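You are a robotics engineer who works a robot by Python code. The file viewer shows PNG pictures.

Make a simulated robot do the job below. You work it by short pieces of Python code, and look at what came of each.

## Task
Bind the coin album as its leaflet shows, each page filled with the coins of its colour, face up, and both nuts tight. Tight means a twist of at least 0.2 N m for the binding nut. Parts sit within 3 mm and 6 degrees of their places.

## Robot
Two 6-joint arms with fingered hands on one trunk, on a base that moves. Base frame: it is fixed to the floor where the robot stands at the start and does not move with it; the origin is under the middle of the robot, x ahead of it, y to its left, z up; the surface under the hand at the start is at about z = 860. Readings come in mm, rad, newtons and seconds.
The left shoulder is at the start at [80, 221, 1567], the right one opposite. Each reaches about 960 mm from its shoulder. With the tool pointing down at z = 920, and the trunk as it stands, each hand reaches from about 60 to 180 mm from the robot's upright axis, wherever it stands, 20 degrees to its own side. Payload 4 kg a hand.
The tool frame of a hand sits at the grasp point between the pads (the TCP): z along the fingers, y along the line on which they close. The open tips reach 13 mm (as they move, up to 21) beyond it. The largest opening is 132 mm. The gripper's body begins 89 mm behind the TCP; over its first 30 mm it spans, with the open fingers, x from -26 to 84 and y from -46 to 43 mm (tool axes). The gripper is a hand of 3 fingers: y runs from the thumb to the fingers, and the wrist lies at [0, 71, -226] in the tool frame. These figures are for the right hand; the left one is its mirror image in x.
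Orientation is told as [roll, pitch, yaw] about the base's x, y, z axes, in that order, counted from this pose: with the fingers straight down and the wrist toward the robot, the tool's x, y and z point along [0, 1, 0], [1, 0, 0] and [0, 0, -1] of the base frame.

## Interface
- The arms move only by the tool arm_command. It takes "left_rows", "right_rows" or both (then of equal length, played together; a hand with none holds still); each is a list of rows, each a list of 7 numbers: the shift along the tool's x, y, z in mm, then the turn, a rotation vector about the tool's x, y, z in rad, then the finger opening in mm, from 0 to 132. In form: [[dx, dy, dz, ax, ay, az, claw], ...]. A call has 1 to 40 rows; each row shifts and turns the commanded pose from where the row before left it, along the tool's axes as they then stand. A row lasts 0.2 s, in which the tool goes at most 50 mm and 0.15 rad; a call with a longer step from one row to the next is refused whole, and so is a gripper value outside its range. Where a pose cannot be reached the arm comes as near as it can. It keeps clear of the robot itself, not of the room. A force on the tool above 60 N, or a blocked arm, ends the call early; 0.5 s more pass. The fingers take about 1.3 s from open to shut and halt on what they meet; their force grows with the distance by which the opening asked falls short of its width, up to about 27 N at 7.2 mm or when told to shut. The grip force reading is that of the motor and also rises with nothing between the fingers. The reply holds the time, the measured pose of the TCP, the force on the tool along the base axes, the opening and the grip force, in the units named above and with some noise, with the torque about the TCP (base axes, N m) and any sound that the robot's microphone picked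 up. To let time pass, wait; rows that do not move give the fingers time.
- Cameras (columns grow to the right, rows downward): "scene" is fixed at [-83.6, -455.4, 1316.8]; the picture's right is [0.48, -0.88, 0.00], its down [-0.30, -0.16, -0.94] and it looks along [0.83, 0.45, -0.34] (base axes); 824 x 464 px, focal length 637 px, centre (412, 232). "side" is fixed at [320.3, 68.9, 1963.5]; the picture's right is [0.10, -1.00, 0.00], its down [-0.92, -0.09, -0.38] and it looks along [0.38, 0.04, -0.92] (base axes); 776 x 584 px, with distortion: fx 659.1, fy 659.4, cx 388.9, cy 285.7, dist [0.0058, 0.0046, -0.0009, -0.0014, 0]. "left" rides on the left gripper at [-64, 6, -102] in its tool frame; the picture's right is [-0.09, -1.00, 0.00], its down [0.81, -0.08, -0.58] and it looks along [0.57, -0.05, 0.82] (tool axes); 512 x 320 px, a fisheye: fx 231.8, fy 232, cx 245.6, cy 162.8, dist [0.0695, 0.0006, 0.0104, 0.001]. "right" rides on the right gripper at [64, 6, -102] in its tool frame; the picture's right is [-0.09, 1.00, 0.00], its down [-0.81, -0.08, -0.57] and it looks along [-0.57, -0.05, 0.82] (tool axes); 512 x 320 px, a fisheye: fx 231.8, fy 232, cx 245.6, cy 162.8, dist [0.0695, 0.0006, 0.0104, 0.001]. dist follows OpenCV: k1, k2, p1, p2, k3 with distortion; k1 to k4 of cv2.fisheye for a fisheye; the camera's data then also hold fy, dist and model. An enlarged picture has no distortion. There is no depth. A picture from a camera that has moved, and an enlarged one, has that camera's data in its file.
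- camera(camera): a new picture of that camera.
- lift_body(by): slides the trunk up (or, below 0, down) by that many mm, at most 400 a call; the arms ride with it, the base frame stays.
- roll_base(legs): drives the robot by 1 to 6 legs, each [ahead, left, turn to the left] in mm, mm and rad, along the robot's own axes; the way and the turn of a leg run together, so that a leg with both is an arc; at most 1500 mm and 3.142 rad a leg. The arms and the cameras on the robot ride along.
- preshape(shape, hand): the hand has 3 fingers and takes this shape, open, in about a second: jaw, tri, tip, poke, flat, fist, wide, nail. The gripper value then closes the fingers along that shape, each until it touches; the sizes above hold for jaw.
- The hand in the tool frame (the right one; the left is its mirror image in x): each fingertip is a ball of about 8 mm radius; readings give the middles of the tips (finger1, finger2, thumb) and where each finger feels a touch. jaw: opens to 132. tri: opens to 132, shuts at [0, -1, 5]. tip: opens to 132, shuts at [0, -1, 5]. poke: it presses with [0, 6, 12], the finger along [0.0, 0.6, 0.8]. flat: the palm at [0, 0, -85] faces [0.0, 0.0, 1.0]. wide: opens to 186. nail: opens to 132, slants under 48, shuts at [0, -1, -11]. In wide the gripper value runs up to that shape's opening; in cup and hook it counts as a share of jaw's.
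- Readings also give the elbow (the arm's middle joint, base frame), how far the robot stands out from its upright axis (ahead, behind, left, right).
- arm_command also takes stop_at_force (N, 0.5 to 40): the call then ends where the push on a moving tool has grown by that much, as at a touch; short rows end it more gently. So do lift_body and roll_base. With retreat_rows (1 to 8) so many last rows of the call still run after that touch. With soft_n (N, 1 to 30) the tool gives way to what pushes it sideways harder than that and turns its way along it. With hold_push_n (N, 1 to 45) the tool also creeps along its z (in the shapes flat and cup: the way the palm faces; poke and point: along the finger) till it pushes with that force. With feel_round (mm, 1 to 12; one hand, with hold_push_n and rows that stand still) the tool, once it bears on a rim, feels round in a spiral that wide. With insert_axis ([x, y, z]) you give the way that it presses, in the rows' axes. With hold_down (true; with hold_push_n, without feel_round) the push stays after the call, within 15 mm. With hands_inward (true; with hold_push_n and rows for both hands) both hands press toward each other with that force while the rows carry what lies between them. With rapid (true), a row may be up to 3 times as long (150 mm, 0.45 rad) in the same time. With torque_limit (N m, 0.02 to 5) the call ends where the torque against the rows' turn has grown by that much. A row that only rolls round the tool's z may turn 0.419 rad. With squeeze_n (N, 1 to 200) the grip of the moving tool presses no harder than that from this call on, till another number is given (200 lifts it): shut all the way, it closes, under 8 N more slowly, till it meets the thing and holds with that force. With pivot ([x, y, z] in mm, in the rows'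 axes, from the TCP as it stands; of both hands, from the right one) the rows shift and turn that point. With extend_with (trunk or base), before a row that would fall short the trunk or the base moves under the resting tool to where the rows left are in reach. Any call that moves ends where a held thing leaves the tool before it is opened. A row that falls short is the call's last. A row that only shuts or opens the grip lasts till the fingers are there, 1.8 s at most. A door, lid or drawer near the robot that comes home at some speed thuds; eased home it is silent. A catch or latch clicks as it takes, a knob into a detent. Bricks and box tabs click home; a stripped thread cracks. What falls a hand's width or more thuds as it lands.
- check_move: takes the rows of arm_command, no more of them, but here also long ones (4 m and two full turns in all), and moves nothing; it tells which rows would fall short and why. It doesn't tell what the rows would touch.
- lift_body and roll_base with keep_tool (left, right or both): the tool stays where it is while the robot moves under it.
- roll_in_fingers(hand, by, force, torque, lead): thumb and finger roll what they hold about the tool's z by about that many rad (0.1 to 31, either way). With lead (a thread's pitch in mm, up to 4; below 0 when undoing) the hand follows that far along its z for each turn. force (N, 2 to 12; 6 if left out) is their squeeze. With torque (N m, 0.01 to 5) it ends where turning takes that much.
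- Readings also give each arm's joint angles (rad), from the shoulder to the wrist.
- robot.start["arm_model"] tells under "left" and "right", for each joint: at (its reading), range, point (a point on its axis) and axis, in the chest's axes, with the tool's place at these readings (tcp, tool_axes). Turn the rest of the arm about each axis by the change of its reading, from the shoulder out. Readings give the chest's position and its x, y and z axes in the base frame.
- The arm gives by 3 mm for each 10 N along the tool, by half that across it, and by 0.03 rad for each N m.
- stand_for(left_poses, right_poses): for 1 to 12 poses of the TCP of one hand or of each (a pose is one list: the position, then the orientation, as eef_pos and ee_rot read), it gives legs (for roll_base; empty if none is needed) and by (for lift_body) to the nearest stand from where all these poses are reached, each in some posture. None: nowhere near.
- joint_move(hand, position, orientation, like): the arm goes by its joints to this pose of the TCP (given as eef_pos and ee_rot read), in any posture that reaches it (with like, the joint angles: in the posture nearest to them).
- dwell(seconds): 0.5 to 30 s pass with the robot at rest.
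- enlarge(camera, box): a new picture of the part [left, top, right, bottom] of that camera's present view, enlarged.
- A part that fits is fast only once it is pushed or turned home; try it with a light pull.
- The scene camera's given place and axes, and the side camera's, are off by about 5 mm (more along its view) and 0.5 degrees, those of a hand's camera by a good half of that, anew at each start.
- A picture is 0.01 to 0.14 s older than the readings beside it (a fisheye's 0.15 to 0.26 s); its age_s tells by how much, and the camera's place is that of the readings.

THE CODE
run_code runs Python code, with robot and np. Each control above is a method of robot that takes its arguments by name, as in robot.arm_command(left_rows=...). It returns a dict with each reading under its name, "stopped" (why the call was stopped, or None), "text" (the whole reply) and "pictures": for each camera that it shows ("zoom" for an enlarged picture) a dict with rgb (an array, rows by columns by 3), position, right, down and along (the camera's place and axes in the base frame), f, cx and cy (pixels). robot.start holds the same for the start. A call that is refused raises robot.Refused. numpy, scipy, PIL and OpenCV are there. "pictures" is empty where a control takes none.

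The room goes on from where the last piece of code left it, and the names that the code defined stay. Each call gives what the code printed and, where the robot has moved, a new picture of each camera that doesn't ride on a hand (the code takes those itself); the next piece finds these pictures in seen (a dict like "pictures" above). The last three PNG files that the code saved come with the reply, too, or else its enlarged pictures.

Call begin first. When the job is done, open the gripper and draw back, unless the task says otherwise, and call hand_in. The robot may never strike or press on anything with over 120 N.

Request:
begin()

```text
The code runs in /workdir/runs/start0.
t: 0.0
left_eef_pos: [633.3, 209.9, 986.0]
left_ee_rot: [0.0, 0.003, -0.002]
left_contact_force: [0.8, 0.2, 0.5]
left_wrist_torque: [0.03, -0.02, 0.02]
left_width: 131.6
left_gripper_force: 0.2
left_shape: jaw
left_fingertips: [[-12.9, 74.2, 5.2], [11.8, 73.5, 4.9], [-0.3, -74.9, 4.5]]
left_joint angles: [-0.017, 0.813, 0.0, 0.504, 0.012, -2.012, 0.019]
left_elbow: [375.6, 213.4, 1336.2]
right_eef_pos: [618.8, -340.1, 985.2]
right_ee_rot: [0.001, 0.001, 0.0]
right_contact_force: [0.0, 0.9, 0.7]
right_wrist_torque: [0.0, 0.01, 0.01]
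right_width: 131.9
right_gripper_force: 0.1
right_shape: jaw
right_fingertips: [[12.0, 73.1, 5.2], [-12.1, 74.4, 4.5], [-0.1, -74.7, 3.5]]
right_joint angles: [0.194, 0.784, 0.0, 0.56, -0.138, -2.026, -0.211]
right_elbow: [366.8, -276.4, 1328.0]
trunk travel left (down, up): [-820.0, 20.0]
robot x, y, heading: [1.4, 2.3, 0.005]
stands out: [760.0, 290.0, 293.0, 387.0]
chest position: [6.1, -1.1, 1566.7]
chest axes: [[1.0, 0.0, -0.0038], [0.0, 1.0, 0.0004], [0.0038, -0.0004, 1.0]]
at 0 s; pictures: scene, side
```

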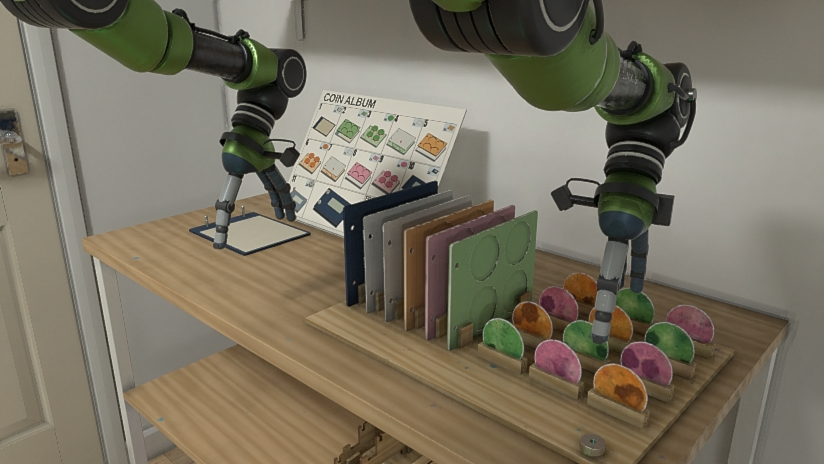

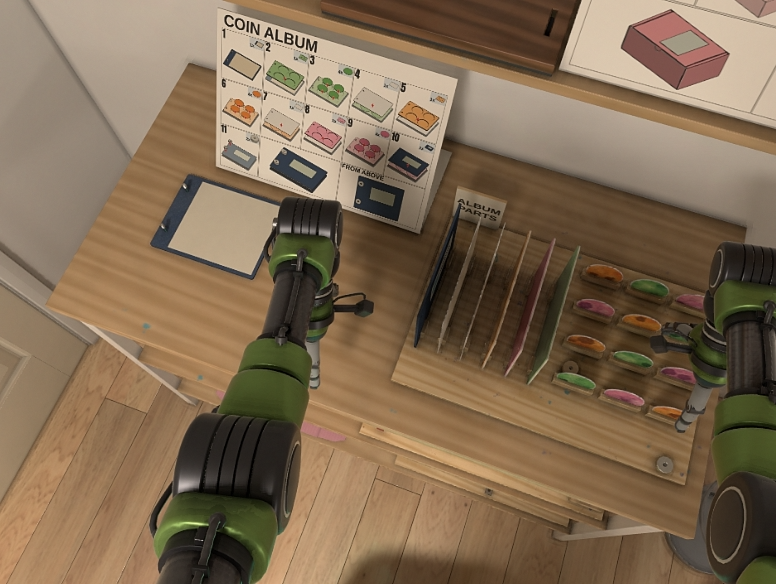

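```python
from PIL import Image
import cv2, json
def save(p,name):
    Image.fromarray(p['rgb'] if isinstance(p,dict) else p).save(name)
r=robot.enlarge(camera='side',box=[205,0,465,240]); print(r['text']); save(r['pictures']['zoom'],'a.png')
print({k:v for k,v in r['pictures']['zoom'].items() if k!='rgb'}, r['pictures']['zoom']['rgb'].shape)
r=robot.enlarge(camera='scene',box=[285,80,475,240]); save(r['pictures']['zoom'],'b.png')
r=robot.enlarge(camera='side',box=[390,180,730,500]); save(r['pictures']['zoom'],'c.png')
print(robot.start.keys())
print(robot.start['arm_model'])
```

```text
2.44 times; it has an f, cx and cy of its own
{'position': array([ 320.3,   68.9, 1963.5]), 'right': array([ 0.0968, -0.9953,  0.    ]), 'down': array([-0.9203, -0.0895, -0.3808]), 'along': array([ 0.379 ,  0.0369, -0.9247]), 'f': 1606.8, 'cx': 518.8, 'cy': 694.6, 'age_s': 0.037} (584, 776, 3)
dict_keys(['stopped', 'text', 't', 'left_eef_pos', 'left_ee_rot', 'left_contact_force', 'left_wrist_torque', 'left_width', 'left_gripper_force', 'left_shape', 'left_fingertips', 'left_joint angles', 'left_elbow', 'right_eef_pos', 'right_ee_rot', 'right_contact_force', 'right_wrist_torque', 'right_width', 'right_gripper_force', 'right_shape', 'right_fingertips', 'right_joint angles', 'right_elbow', 'trunk travel left (down, up)', 'robot x, y, heading', 'stands out', 'chest position', 'chest axes', 'pictures', 'arm_model'])
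{'left': {'at': [-0.01798, 0.81245, 0.0, 0.5037, 0.01274, -2.01202, 0.0192], 'range': [[-1.8675, 1.8675], [-1.15192, 2.16421], [0.0, 0.0], [0.03491, 2.56563], [-2.86234, 2.86234], [-2.00713, 2.00713], [-3.00197, 3.00197]], 'point': [[73.6, 221.4, 104.0], [74.0, 221.4, 0.3], [156.0, 219.9, -76.7], [373.2, 216.0, -228.8], [469.8, 214.2, -292.7], [695.0, 210.2, -350.4], [650.4, 210.1, -404.3]], 'axis': [[-0.0038, 0.0004, 1.0], [-0.0179, -0.9998, 0.0003], [0.0, 0.0, 0.0], [-0.0179, -0.9998, 0.0003], [-0.9686, 0.0174, 0.2481], [-0.0148, -0.9998, 0.0126], [0.6381, 0.0003, 0.77]], 'slides': [False, False, False, False, False, False, False], 'tcp': [625.7, 210.1, -576.5], 'tool_axes': [[0.0001, 1.0, -0.0004], [1.0, -0.0001, 0.0061], [0.0061, -0.0004, -1.0]]}, 'right': {'at': [0.1946, 0.78295, 0.0, 0.56025, -0.13823, -2.0258, -0.21101], 'range': [[-1.8675, 1.8675], [-1.15192, 2.16421], [0.0, 0.0], [0.03491, 2.56563], [-2.86234, 2.86234], [-2.00713, 2.00713], [-3.00197, 3.00197]], 'point': [[73.6, -220.2, 104.1], [74.0, -220.3, 0.5], [152.2, -235.6, -78.9], [360.8, -276.7, -237.4], [457.3, -295.7, -298.7], [679.8, -339.5, -350.3], [635.1, -339.5, -404.2]], 'axis': [[0.0038, -0.0004, -1.0], [-0.1933, -0.9811, -0.0004], [0.0, 0.0, 0.0], [-0.1933, -0.9811, -0.0004], [0.9567, -0.1884, -0.2219], [-0.1615, -0.9777, 0.1339], [-0.638, -0.0001, -0.7701]], 'slides': [False, False, False, False, False, False, False], 'tcp': [610.5, -339.5, -576.4], 'tool_axes': [[0.0002, 1.0, -0.0002], [1.0, -0.0002, 0.0063], [0.0063, -0.0002, -1.0]]}}
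at 0 s; pictures: a.png, b.png, c.png
```

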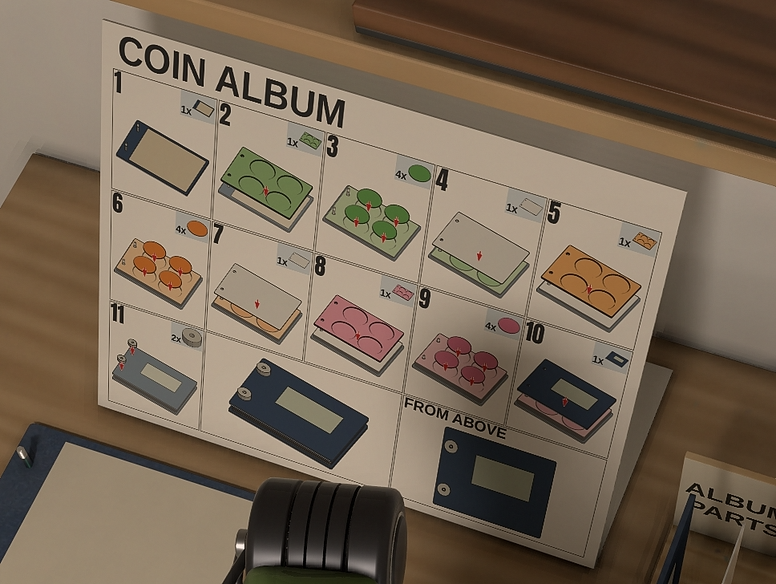

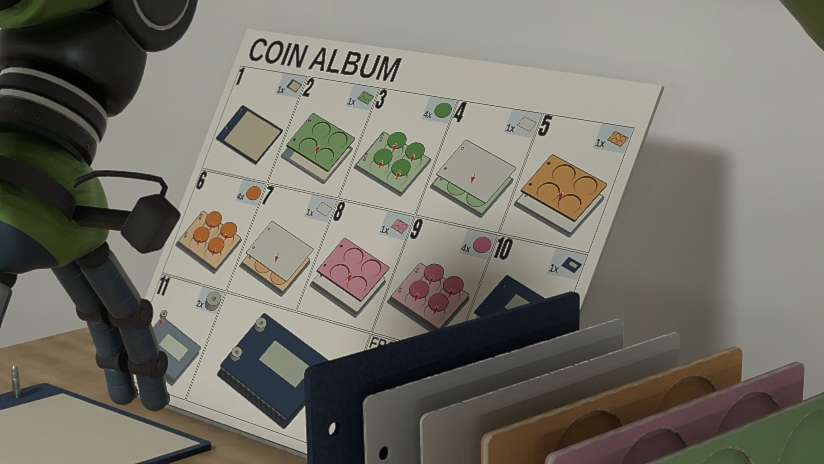

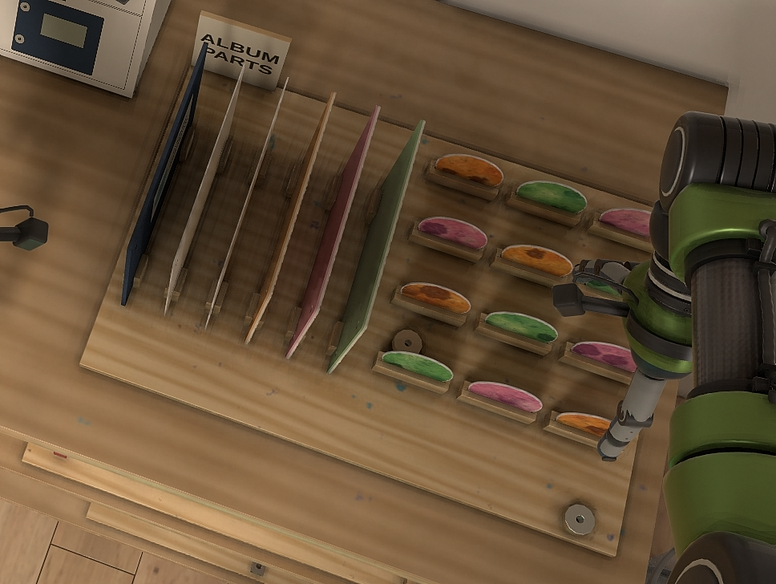

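```python
r=robot.enlarge(camera='side',box=[215,20,345,125]); save(r['pictures']['zoom'],'a.png')
r=robot.enlarge(camera='side',box=[320,55,455,160]); save(r['pictures']['zoom'],'b.png')
r=robot.enlarge(camera='side',box=[212,115,425,235]); save(r['pictures']['zoom'],'c.png')
```

```text
at 0 s; pictures: a.png, b.png, c.png
```

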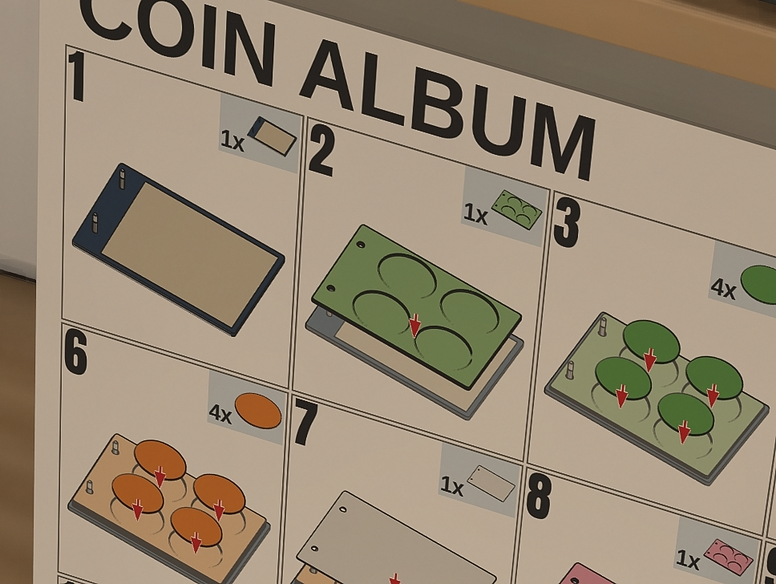

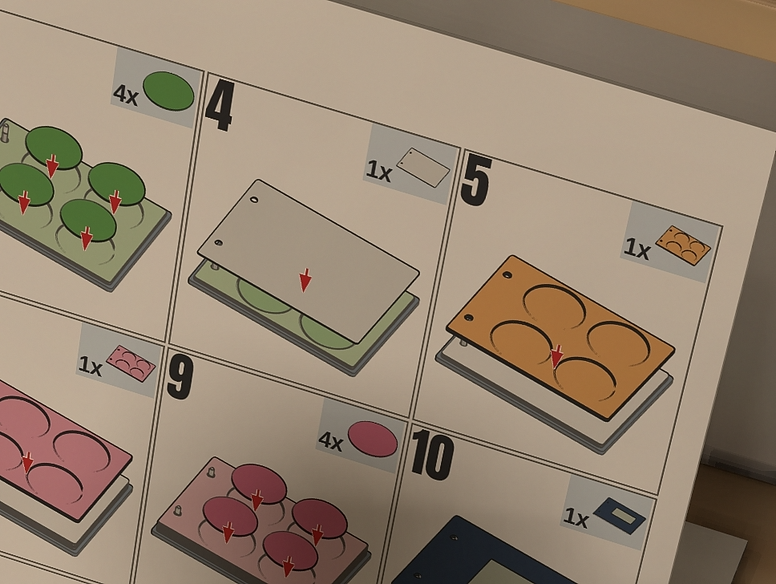

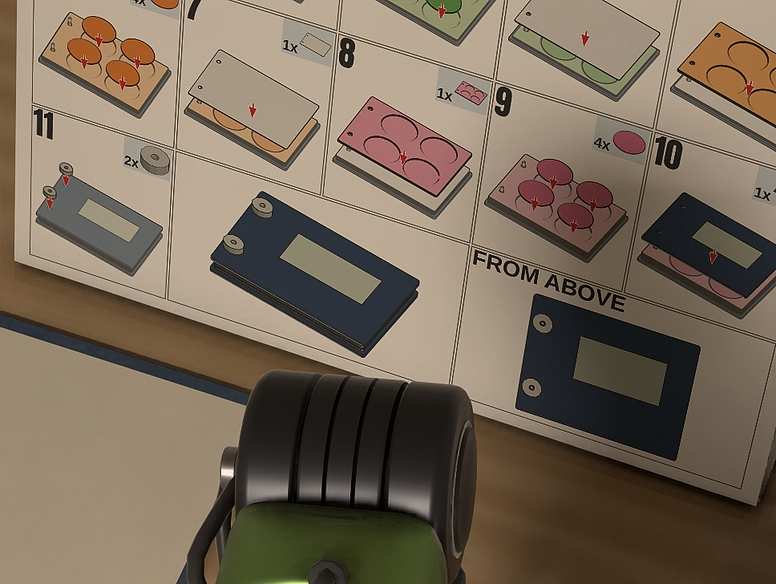

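```python
r=robot.enlarge(camera='scene',box=[300,170,560,370]); save(r['pictures']['zoom'],'a.png')
r=robot.enlarge(camera='scene',box=[460,260,740,464]); save(r['pictures']['zoom'],'b.png')
r=robot.enlarge(camera='scene',box=[180,185,320,265]); save(r['pictures']['zoom'],'c.png')
```

```text
at 0 s; pictures: a.png, b.png, c.png
```

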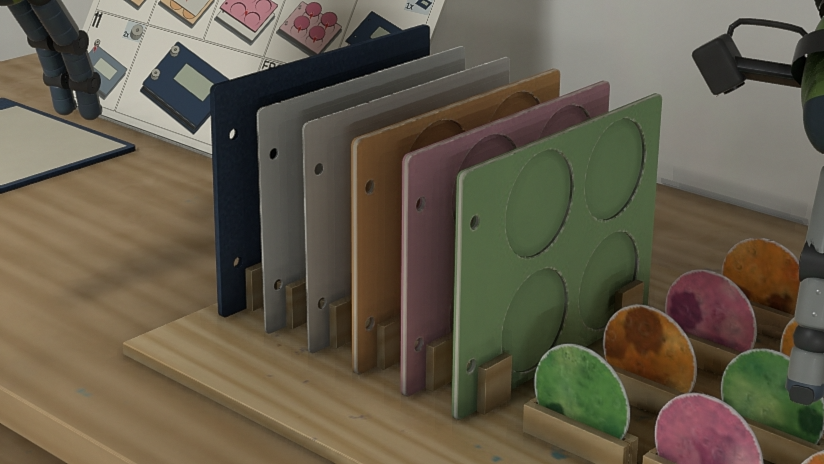

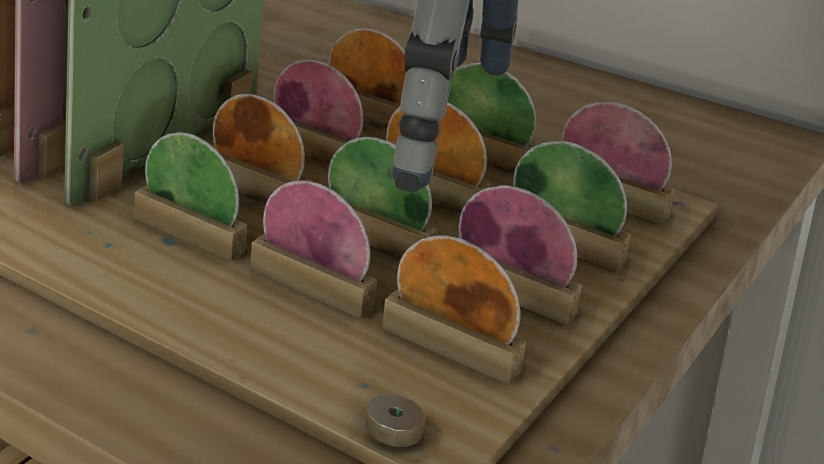

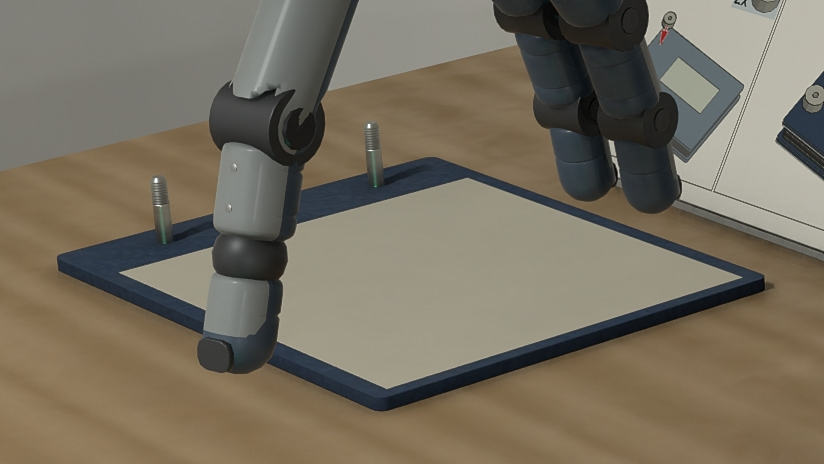

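```python
r=robot.camera(camera='left'); save(r['pictures']['left'],'a.png'); print({k:v for k,v in r['pictures']['left'].items() if k!='rgb'})
r=robot.camera(camera='right'); save(r['pictures']['right'],'b.png'); print({k:v for k,v in r['pictures']['right'].items() if k!='rgb'})
r=robot.enlarge(camera='side',box=[140,165,300,285]); save(r['pictures']['zoom'],'c.png')
for c in ['scene','side']: print({k:v for k,v in robot.start['pictures'][c].items() if k!='rgb'})
```

```text
{'position': array([ 639.7,  144.4, 1088.6]), 'right': array([-0.9958, -0.0916,  0.0018]), 'down': array([-0.0738,  0.814 ,  0.5763]), 'along': array([-0.0542,  0.5737, -0.8173]), 'f': 231.8, 'cx': 245.6, 'cy': 162.8, 'fy': 232.0, 'dist': array([0.0695, 0.0006, 0.0104, 0.001 ]), 'model': 'fisheye', 'age_s': 0.175}
{'position': array([ 625.5, -276.3, 1087.6]), 'right': array([ 0.9958, -0.0923, -0.0031]), 'down': array([-0.0738, -0.8152,  0.5744]), 'along': array([-0.0555, -0.5717, -0.8186]), 'f': 231.8, 'cx': 245.6, 'cy': 162.8, 'fy': 232.0, 'dist': array([0.0695, 0.0006, 0.0104, 0.001 ]), 'model': 'fisheye', 'age_s': 0.228}
{'position': array([ -83.6, -455.4, 1316.8]), 'right': array([ 0.4759, -0.8795,  0.    ]), 'down': array([-0.2972, -0.1608, -0.9412]), 'along': array([ 0.8278,  0.4479, -0.3379]), 'f': 637.4, 'cx': 412.0, 'cy': 232.0, 'age_s': 0.023}
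{'position': array([ 320.3,   68.9, 1963.5]), 'right': array([ 0.0968, -0.9953,  0.    ]), 'down': array([-0.9203, -0.0895, -0.3808]), 'along': array([ 0.379 ,  0.0369, -0.9247]), 'f': 659.1, 'cx': 388.9, 'cy': 285.7, 'fy': 659.4, 'dist': array([ 0.0058,  0.0046, -0.0009, -0.0014,  0.    ]), 'model': 'radial', 'age_s': 0.037}
at 0 s; pictures: a.png, b.png, c.png
```

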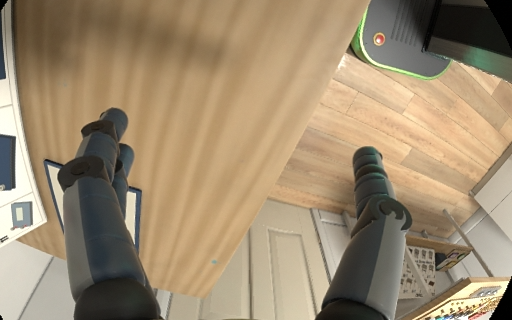

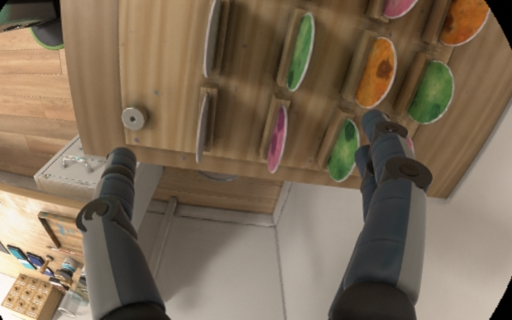

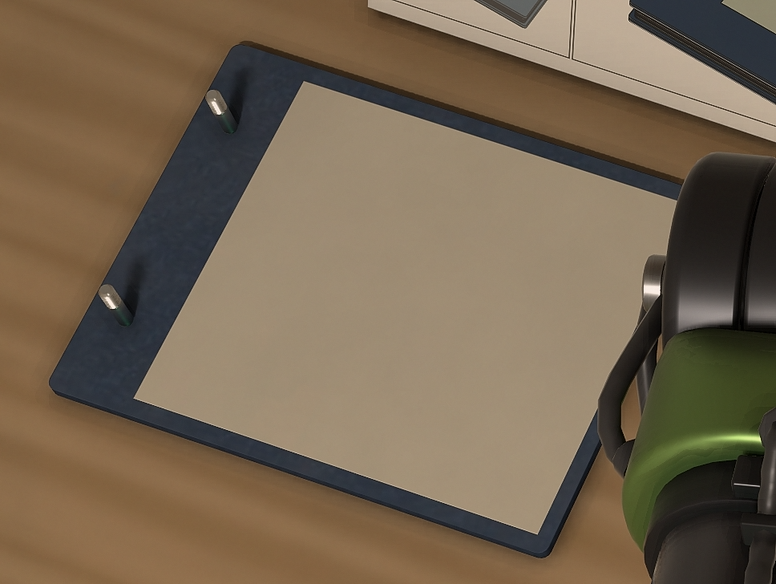

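```python
from scipy.spatial.transform import Rotation as Rot
from scipy.optimize import least_squares
np.set_printoptions(precision=2,suppress=True,linewidth=160)
R0=np.array([[0,1,0],[1,0,0],[0,0,-1.]]).T
def rpy2R(r): return Rot.from_euler('xyz',r).as_matrix()@R0
def R2rpy(R): return Rot.from_matrix(R@R0.T).as_euler('xyz')
def camR(p):
    M=np.array([p['right'],p['down'],p['along']],float)
    U,_,V=np.linalg.svd(M); return U@V
def ray(p,uv):
    uv=np.array(uv,float); fx=p['f']; fy=p.get('fy',fx)
    K=np.array([[fx,0,p['cx']],[0,fy,p['cy']],[0,0,1.]])
    m=p.get('model')
    if m=='fisheye':
        x=(uv[0]-p['cx'])/fx; y=(uv[1]-p['cy'])/fy; td=np.hypot(x,y); k=p['dist']; t=td
        for i in range(20):
            f=t*(1+k[0]*t**2+k[1]*t**4+k[2]*t**6+k[3]*t**8)-td
            t-=f/(1+3*k[0]*t**2+5*k[1]*t**4+7*k[2]*t**6+9*k[3]*t**8)
        d=np.array([x/max(td,1e-9)*np.sin(t),y/max(td,1e-9)*np.sin(t),np.cos(t)])
    elif m=='radial':
        q=cv2.undistortPoints(uv.reshape(1,1,2),K,np.array(p['dist'],float)).ravel(); d=np.array([q[0],q[1],1])
    else: d=np.array([(uv[0]-p['cx'])/fx,(uv[1]-p['cy'])/fy,1])
    d=camR(p).T@d
    return np.array(p['position'],float),d/np.linalg.norm(d)
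def proj(p,X):
    X=np.atleast_2d(np.array(X,float)); c=(X-p['position'])@camR(p).T
    fx=p['f']; fy=p.get('fy',fx); m=p.get('model')
    if m=='fisheye':
        r=np.hypot(c[:,0],c[:,1]); t=np.arctan2(r,c[:,2]); k=p['dist']
        td=t*(1+k[0]*t**2+k[1]*t**4+k[2]*t**6+k[3]*t**8); x=c[:,0]/np.maximum(r,1e-9)*td; y=c[:,1]/np.maximum(r,1e-9)*td
    else:
        x=c[:,0]/c[:,2]; y=c[:,1]/c[:,2]
        if m=='radial':
            k1,k2,p1,p2,k3=p['dist']; r2=x*x+y*y; s=1+k1*r2+k2*r2**2+k3*r2**3
            x,y=x*s+2*p1*x*y+p2*(r2+2*x*x), y*s+p1*(r2+2*y*y)+2*p2*x*y
    return np.stack([x*fx+p['cx'],y*fy+p['cy']],1)
def onz(p,uv,z):
    o,d=ray(p,uv); return o+d*(z-o[2])/d[2]
def onplane(p,uv,P,n):
    o,d=ray(p,uv); return o+d*np.dot(np.array(P)-o,n)/np.dot(d,n)
def tri(obs):
    A=np.zeros((3,3)); b=np.zeros(3); rs=[ray(p,uv) for p,uv in obs]
    for o,d in rs:
        M=np.eye(3)-np.outer(d,d); A+=M; b+=M@o
    X=np.linalg.solve(A,b)
    return X,np.array([np.linalg.norm(np.cross(X-o,d)) for o,d in rs])
def zoom(cam,box,name=None):
    p=robot.enlarge(camera=cam,box=box)['pictures']['zoom']
    if name: save(p,name)
    return p
def shot(cam,name=None,k=2):
    p=robot.camera(camera=cam)['pictures'][cam]
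    if name: save(cv2.resize(p['rgb'],None,fx=k,fy=k,interpolation=cv2.INTER_CUBIC),name)
    return p
sc=zoom('scene',[180,185,320,265]); sd=zoom('side',[140,165,300,285])
for n,a,b in [('post near top',(158,178),(106,289)),('post near base',(164,241),(125,321)),('post far top',(371,124),(214,94)),('post far base',(376,185),(230,128)),
  ('paper NL',(118,272),(134,398)),('paper FL',(469,178),(304,81)),('paper NR',(387,388),(538,534))]:
    print(n,*tri([(sc,a),(sd,b)]))
sc2=zoom('scene',[300,170,560,370]); sd2=zoom('side',[390,180,730,500]); sc3=zoom('scene',[460,260,740,464])
for n,a,b in [('green top near',(459,172),(366,327)),('green top far',(659,94),(423,121)),('green bot near',(456,418),(330,372)),('pink top near',(405,155),(316,316)),('pink top far',(607,81),(378,106)),('blue top near',(213,85),(124,256)),('blue top far',(427,25),(205,44)),('blue bot near',(221,316),(124,304)),('tray NL',(123,343),(81,363))]:
    print(n,*tri([(sc2,a),(sd2,b)]))
print('nut',*tri([(sc3,(396,411)),(sd2,(580,519))]))
```

```text
post near top [837.27 535.89 893.71] [1.93 1.93]
post near base [836.35 535.89 869.61] [1.68 1.68]
post far top [924.48 513.65 893.6 ] [1.82 1.82]
post far base [924.08 514.08 869.05] [1.5 1.5]
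paper NL [804.36 525.48 869.47] [2.1 2.1]
paper FL [948.38 489.5  868.63] [1.19 1.19]
paper NR [764.36 363.4  869.08] [1.67 1.67]
green top near [ 609.53 -136.92 1027.35] [0.91 0.91]
green top far [ 801.01 -187.03 1025.32] [0.82 0.82]
green bot near [ 610.83 -138.01  872.86] [1.08 1.08]
pink top near [ 615.88  -98.22 1027.84] [1.01 1.01]
pink top far [ 811.67 -148.12 1025.42] [0.72 0.72]
blue top near [ 650.99   58.62 1035.5 ] [3.39 3.39]
blue top far [ 853.82    5.61 1033.77] [0.81 0.81]
blue bot near [657.02  57.26 873.08] [1.77 1.77]
tray NL [596.45  92.46 871.84] [2.07 2.07]
nut [ 498.88 -357.29  881.91] [0.18 0.18]
at 0 s; pictures: 016_zoom.png, 017_zoom.png, 018_zoom.png
```

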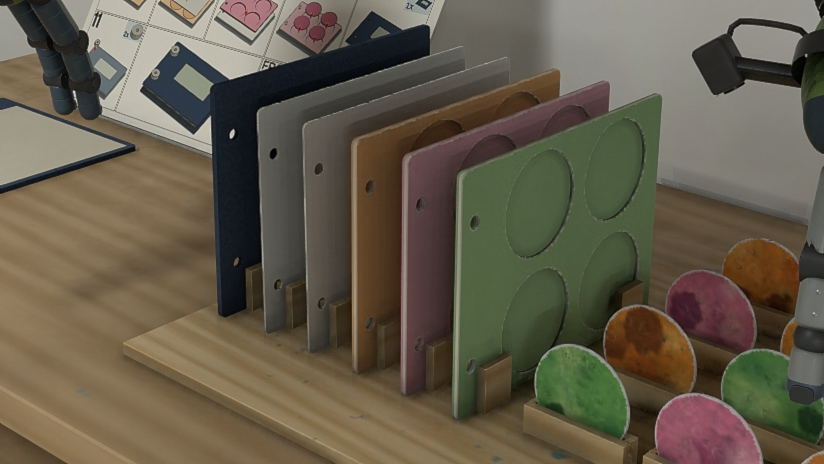

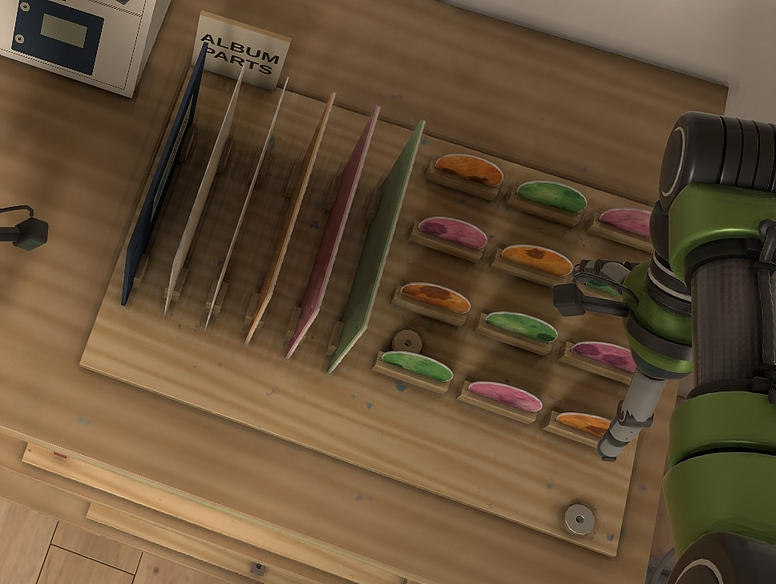

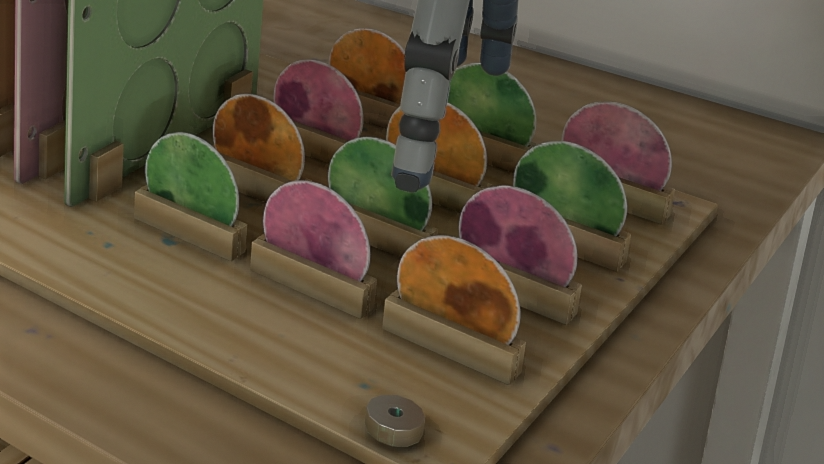

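```python
import time
t0=time.time()
r=robot.arm_command(left_rows=[[0,0,0,0,0,0,4]]); print(r['text']); print(time.time()-t0)
z=zoom('scene',[190,110,340,260],'a.png'); shot('left','b.png')
print(time.time()-t0)
```

```text
t: 5.2
left_eef_pos: [633.4, 210.3, 986.3]
left_ee_rot: [0.0, 0.005, -0.002]
left_contact_force: [-0.7, -0.3, -0.3]
left_mean force: [-0.04, 0.06, 0.02]
left_wrist_torque: [-0.02, 0.04, 0.03]
left_width: 2.7
left_gripper_force: 0.2
left_shape: jaw
left_fingertips: [[-12.3, 10.9, 4.0], [12.1, 11.5, 5.3], [-0.4, -9.9, 4.4]]
left_joint angles: [-0.017, 0.817, 0.0, 0.497, 0.012, -2.011, 0.019]
left_elbow: [381.5, 217.1, 1335.9]
right_eef_pos: [618.6, -340.0, 985.5]
right_ee_rot: [0.003, 0.003, 0.0]
right_contact_force: [0.5, 0.8, -0.1]
right_mean force: [0.03, -0.02, -0.01]
right_wrist_torque: [-0.01, 0.03, -0.03]
right_width: 131.9
right_gripper_force: 0.1
right_shape: jaw
right_fingertips: [[12.0, 73.1, 5.2], [-12.1, 74.4, 4.5], [-0.1, -74.7, 3.5]]
right_joint angles: [0.194, 0.782, 0.0, 0.562, -0.138, -2.028, -0.211]
right_elbow: [366.8, -276.4, 1328.0]
left joints allow a turn about the tool's z of: [2.967, -2.967]
trunk travel left (down, up): [-820.0, 20.0]
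robot x, y, heading: [1.4, 2.3, 0.005]
stands out: [760.0, 290.0, 293.0, 386.0]
chest position: [6.1, -1.1, 1566.7]
chest axes: [[1.0, 0.0, -0.0038], [0.0, 1.0, 0.0004], [0.0038, -0.0004, 1.0]]
3.2105495929718018
5.876915454864502
at 5 s; pictures: scene, side, a.png, b.png
```

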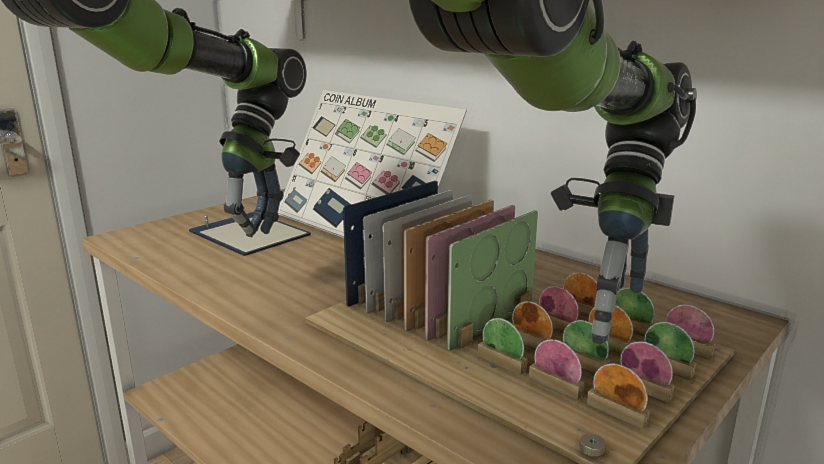

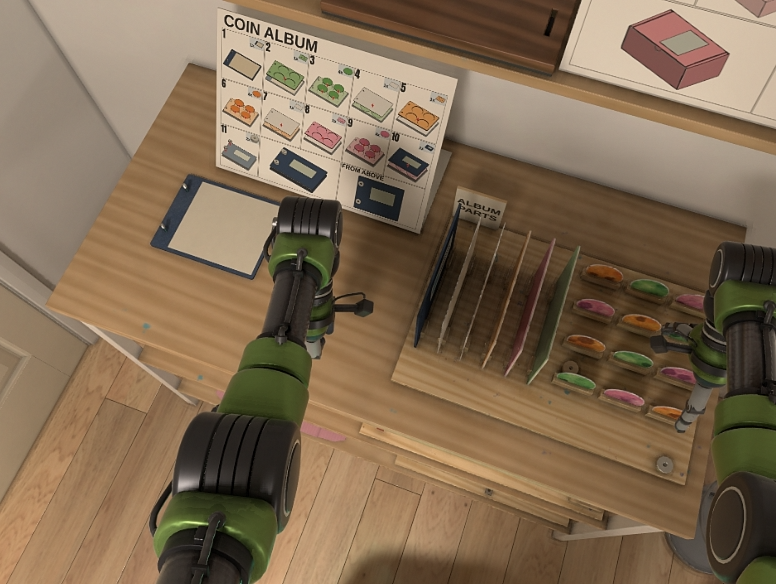

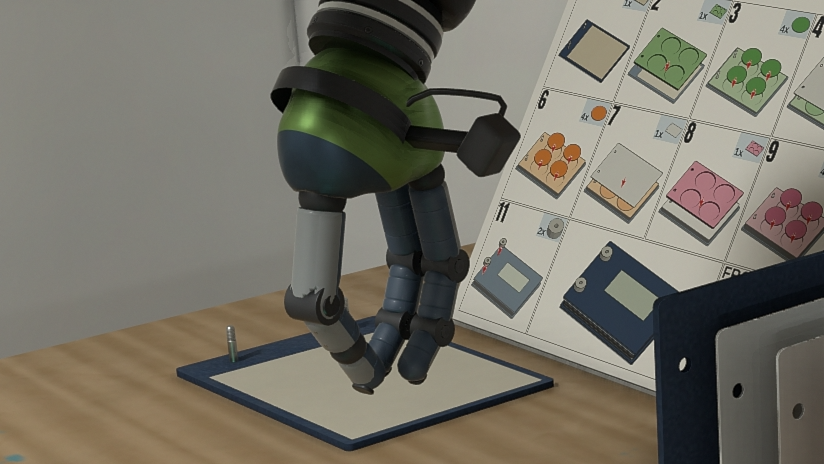

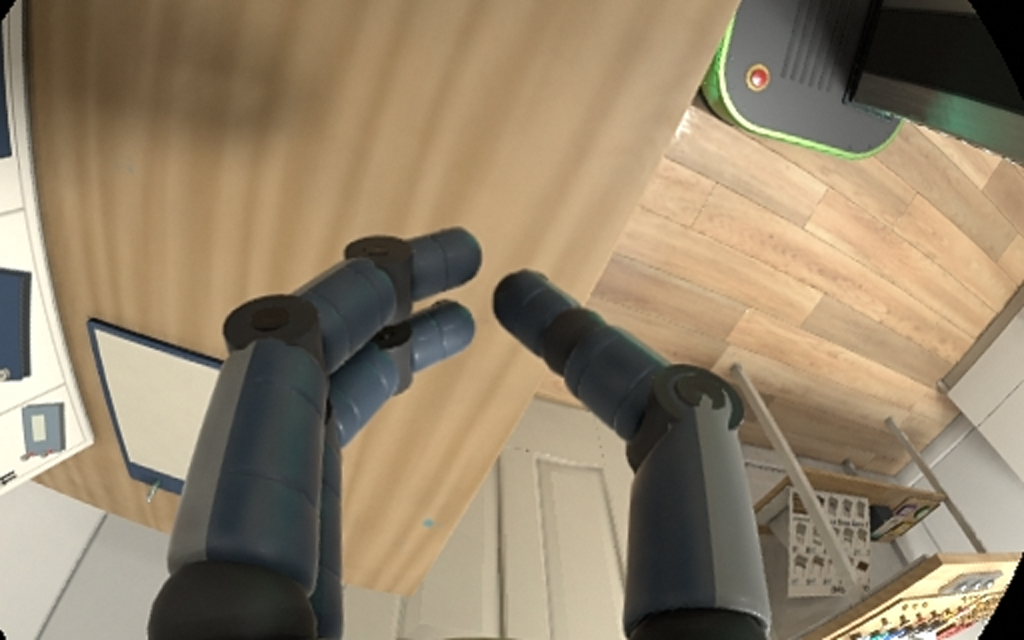

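```python
def crop(p,box,k=1):
    return p['rgb'][box[1]:box[3],box[0]:box[2]]
ims=[];ims2=[]
def look(tag):
    z=zoom('scene',[190,130,330,270]); a=z['rgb'][:,180:644].copy(); cv2.putText(a,tag,(5,25),0,0.8,(255,0,0),2); ims.append(cv2.resize(a,(400,400)))
    b=shot('left')['rgb'].copy(); cv2.putText(b,tag,(5,25),0,0.8,(255,0,0),2); ims2.append(b)
for sh,ws in [('wide',[186,165,152]),('tri',[60]),('tip',[60,20]),('nail',[60,40,20])]:
    r=robot.preshape(shape=sh,hand='left'); print(sh,r['left_width'],r['left_fingertips'])
    for w in ws:
        r=robot.arm_command(left_rows=[[0,0,0,0,0,0,w]]*2); print('  ',w,r['left_width'],r['left_fingertips']); look(f'{sh} {w}')
def grid(ims,n):
    ims=list(ims)
    while len(ims)%n: ims.append(np.zeros_like(ims[0]))
    return np.vstack([np.hstack(ims[i:i+n]) for i in range(0,len(ims),n)])
save(grid(ims,3),'a.png'); save(grid(ims2,3),'b.png')
```

```text
wide 182.5 [[-12.5, 96.3, -8.2], [12.1, 96.4, -8.2], [-0.9, -99.0, -11.6]]
   186 186.2 [[-12.0, 102.8, -13.0], [12.0, 101.9, -13.3], [-0.3, -102.5, -14.4]]
   165 162.4 [[-12.9, 91.6, -5.2], [12.0, 91.0, -4.9], [-0.4, -92.2, -6.2]]
   152 147.3 [[-12.0, 83.9, -0.5], [11.8, 84.0, 0.8], [0.5, -85.4, -0.5]]
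tri 132.0 [[-11.3, 74.2, 5.0], [12.0, 73.9, 4.9], [-0.1, -74.6, 3.6]]
   60 60.1 [[-12.9, 38.8, 4.0], [12.2, 38.3, 5.2], [-1.0, -38.9, 3.3]]
tip 131.2 [[-11.9, 72.8, 5.0], [12.4, 73.1, 5.6], [0.3, -73.7, 4.1]]
   60 59.5 [[-12.2, 37.3, 5.3], [12.4, 37.5, 4.7], [-0.7, -38.7, 3.3]]
   20 19.9 [[-11.6, 17.1, 5.5], [11.6, 18.3, 5.7], [0.6, -19.2, 4.4]]
nail 131.9 [[-12.0, 72.2, 6.3], [11.3, 71.9, 5.7], [-0.1, -72.9, 5.4]]
   60 60.1 [[-12.6, 38.1, -1.6], [12.4, 37.7, -2.2], [0.2, -38.7, -4.4]]
   40 39.9 [[-11.8, 27.9, -10.9], [12.5, 27.5, -10.2], [0.6, -28.9, -11.9]]
   20 19.4 [[-11.4, 16.9, -10.7], [11.9, 16.6, -11.0], [-0.4, -18.7, -12.0]]
at 24 s; pictures: scene, side, a.png, b.png
```

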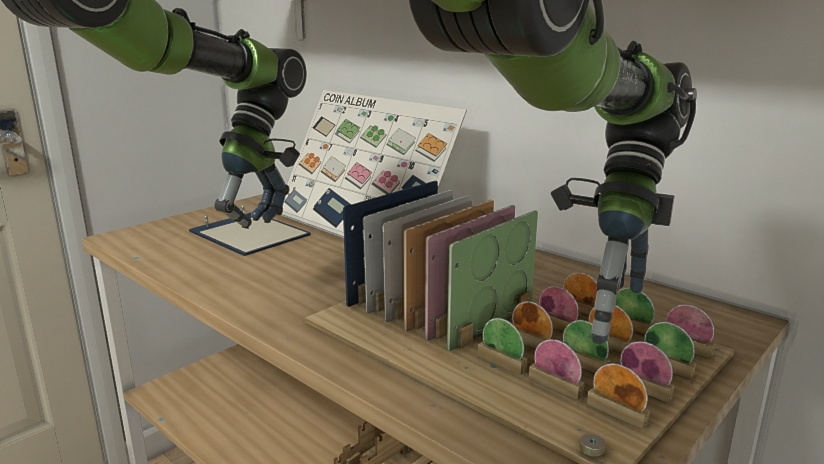

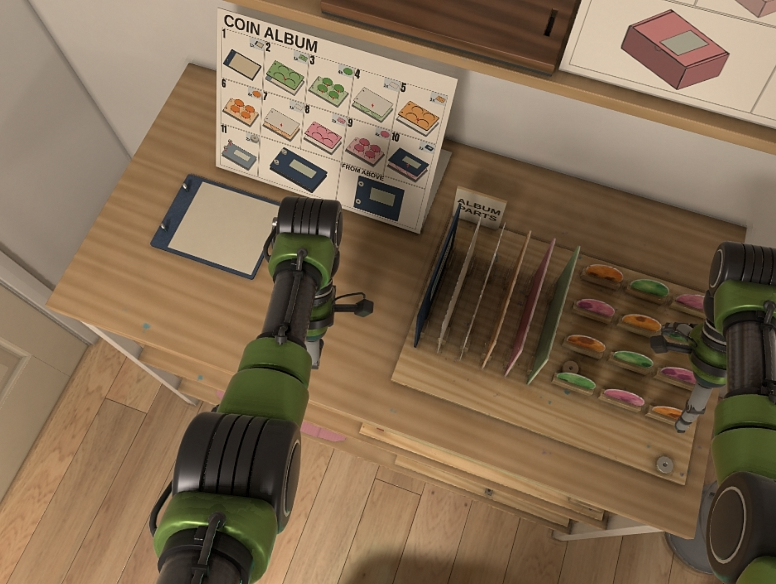

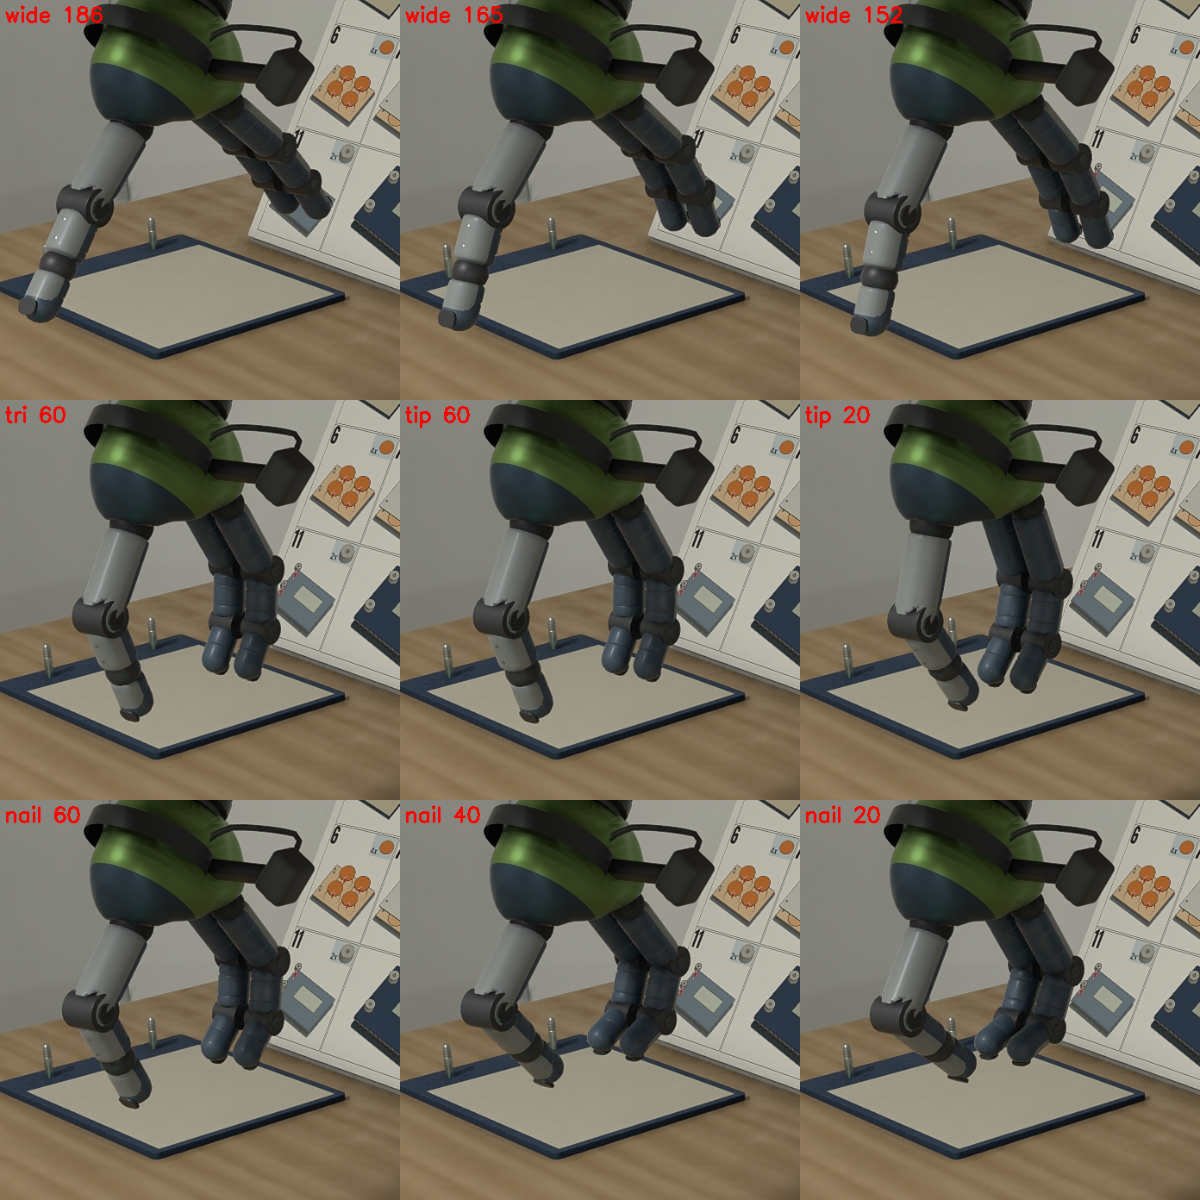

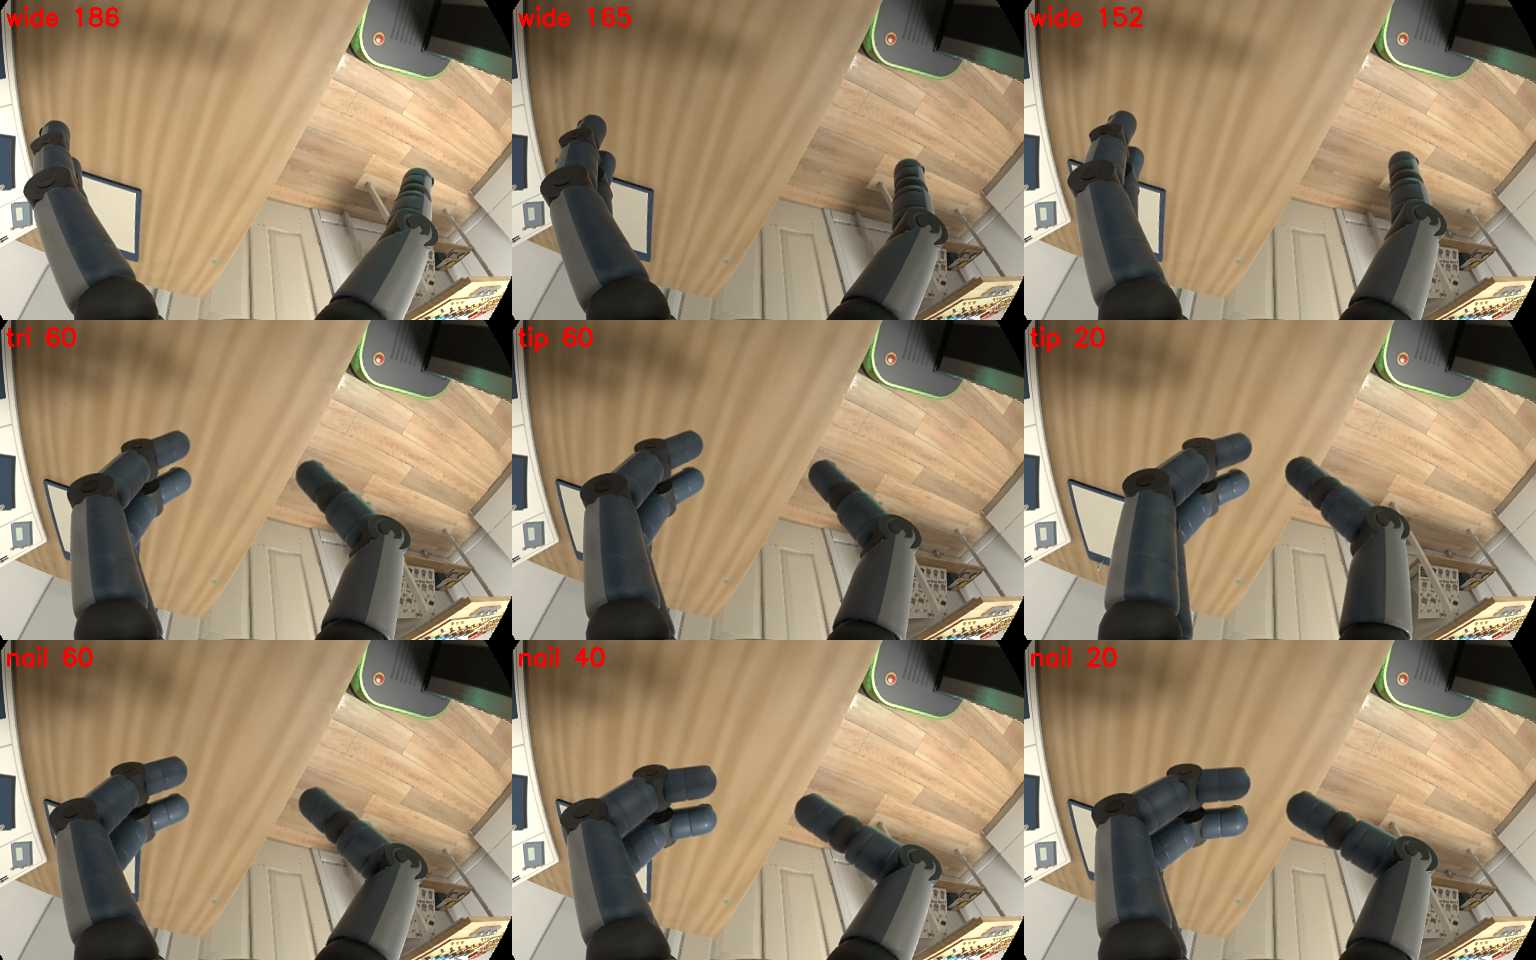

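```python
r=robot.preshape(shape='jaw',hand='left')
S=shot('scene'); D=shot('side')
ang=np.radians(-14.3); U=np.array([np.cos(ang),np.sin(ang),0]); V=np.array([-np.sin(ang),np.cos(ang),0]); Z=np.array([0,0,1.])
T=np.array([U,V,Z])
def uvz(X): return np.array(X)@T.T
def xyz(q): return np.array(q)@T
for n,a,b in [('leaf TL',(322,90),(218,7)),('leaf TR',(467,109),(458,79)),('leaf BL',(277,217),(217,167)),('table NL',(83,240),(47,305)),('table FR',(791,320),(747,228))]:
    X,e=tri([(S,a),(D,b)]); print(n,X,uvz(X),e)
for n,b in [('leaf BR',(420,233)),('table FL',(188,63)),('table NR',(697,535)),('leaf back R',(451,153))]:
    print(n,uvz(onz(D,b,864)))
for n,X in dict(postN=[837,536,869],postF=[924,514,869],gN=[609.5,-137,1027],gF=[801,-187,1025],bN=[655,58,1035],bF=[854,5.6,1034],nut=[499,-357,882],tray=[596,92,872]).items(): print(n,uvz(X))
for q in [(51,386),(239,42),(548,557)]: print('back cover',uvz(onz(sd,q,869)))
for zz in [1250,1300,1350,1400]: print(zz,[uvz(onz(D,q,zz)) for q in [(262,0),(776,145)]])
zoom('scene',[200,0,824,200],'a.png'); zoom('side',[200,0,776,260],'b.png')
```

```text
leaf TL [1127.18  432.01 1129.84] [ 985.55  697.04 1129.84] [2.36 2.36]
leaf TR [1022.35   27.03 1129.65] [ 983.99  278.71 1129.65] [1.17 1.17]
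leaf BL [989.53 473.98 856.31] [841.8  703.71 856.31] [2.58 2.58]
table NL [673.78 717.3  860.22] [475.73 861.5  860.22] [3.02 3.02]
table FR [ 954.53 -547.6   861.07] [1060.21 -294.87  861.07] [2.72 2.72]
leaf BR [838.88 281.2  864.  ]
table FL [1049.49  864.63  864.  ]
table NR [ 486.91 -295.74  864.  ]
leaf back R [1025.95  280.53  864.  ]
postN [678.67 726.13 869.  ]
postF [768.41 726.3  869.  ]
gN [ 624.45   17.79 1027.  ]
gF [ 822.37   16.64 1025.  ]
bN [ 620.38  217.99 1035.  ]
bF [ 826.16  216.36 1034.  ]
nut [ 571.72 -222.69  882.  ]
tray [554.81 236.36 872.  ]
back cover [645.56 739.16 869.  ]
back cover [806.44 740.04 869.  ]
back cover [645.23 532.89 869.  ]
1250 [array([ 920.89,  563.77, 1250.  ]), array([ 921.22, -155.05, 1250.  ])]
1300 [array([ 876.92,  534.49, 1300.  ]), array([ 877.22, -133.96, 1300.  ])]
1350 [array([ 832.94,  505.2 , 1350.  ]), array([ 833.22, -112.87, 1350.  ])]
1400 [array([ 788.97,  475.92, 1400.  ]), array([ 789.22,  -91.79, 1400.  ])]
at 25 s; pictures: scene, side, a.png, b.png
```

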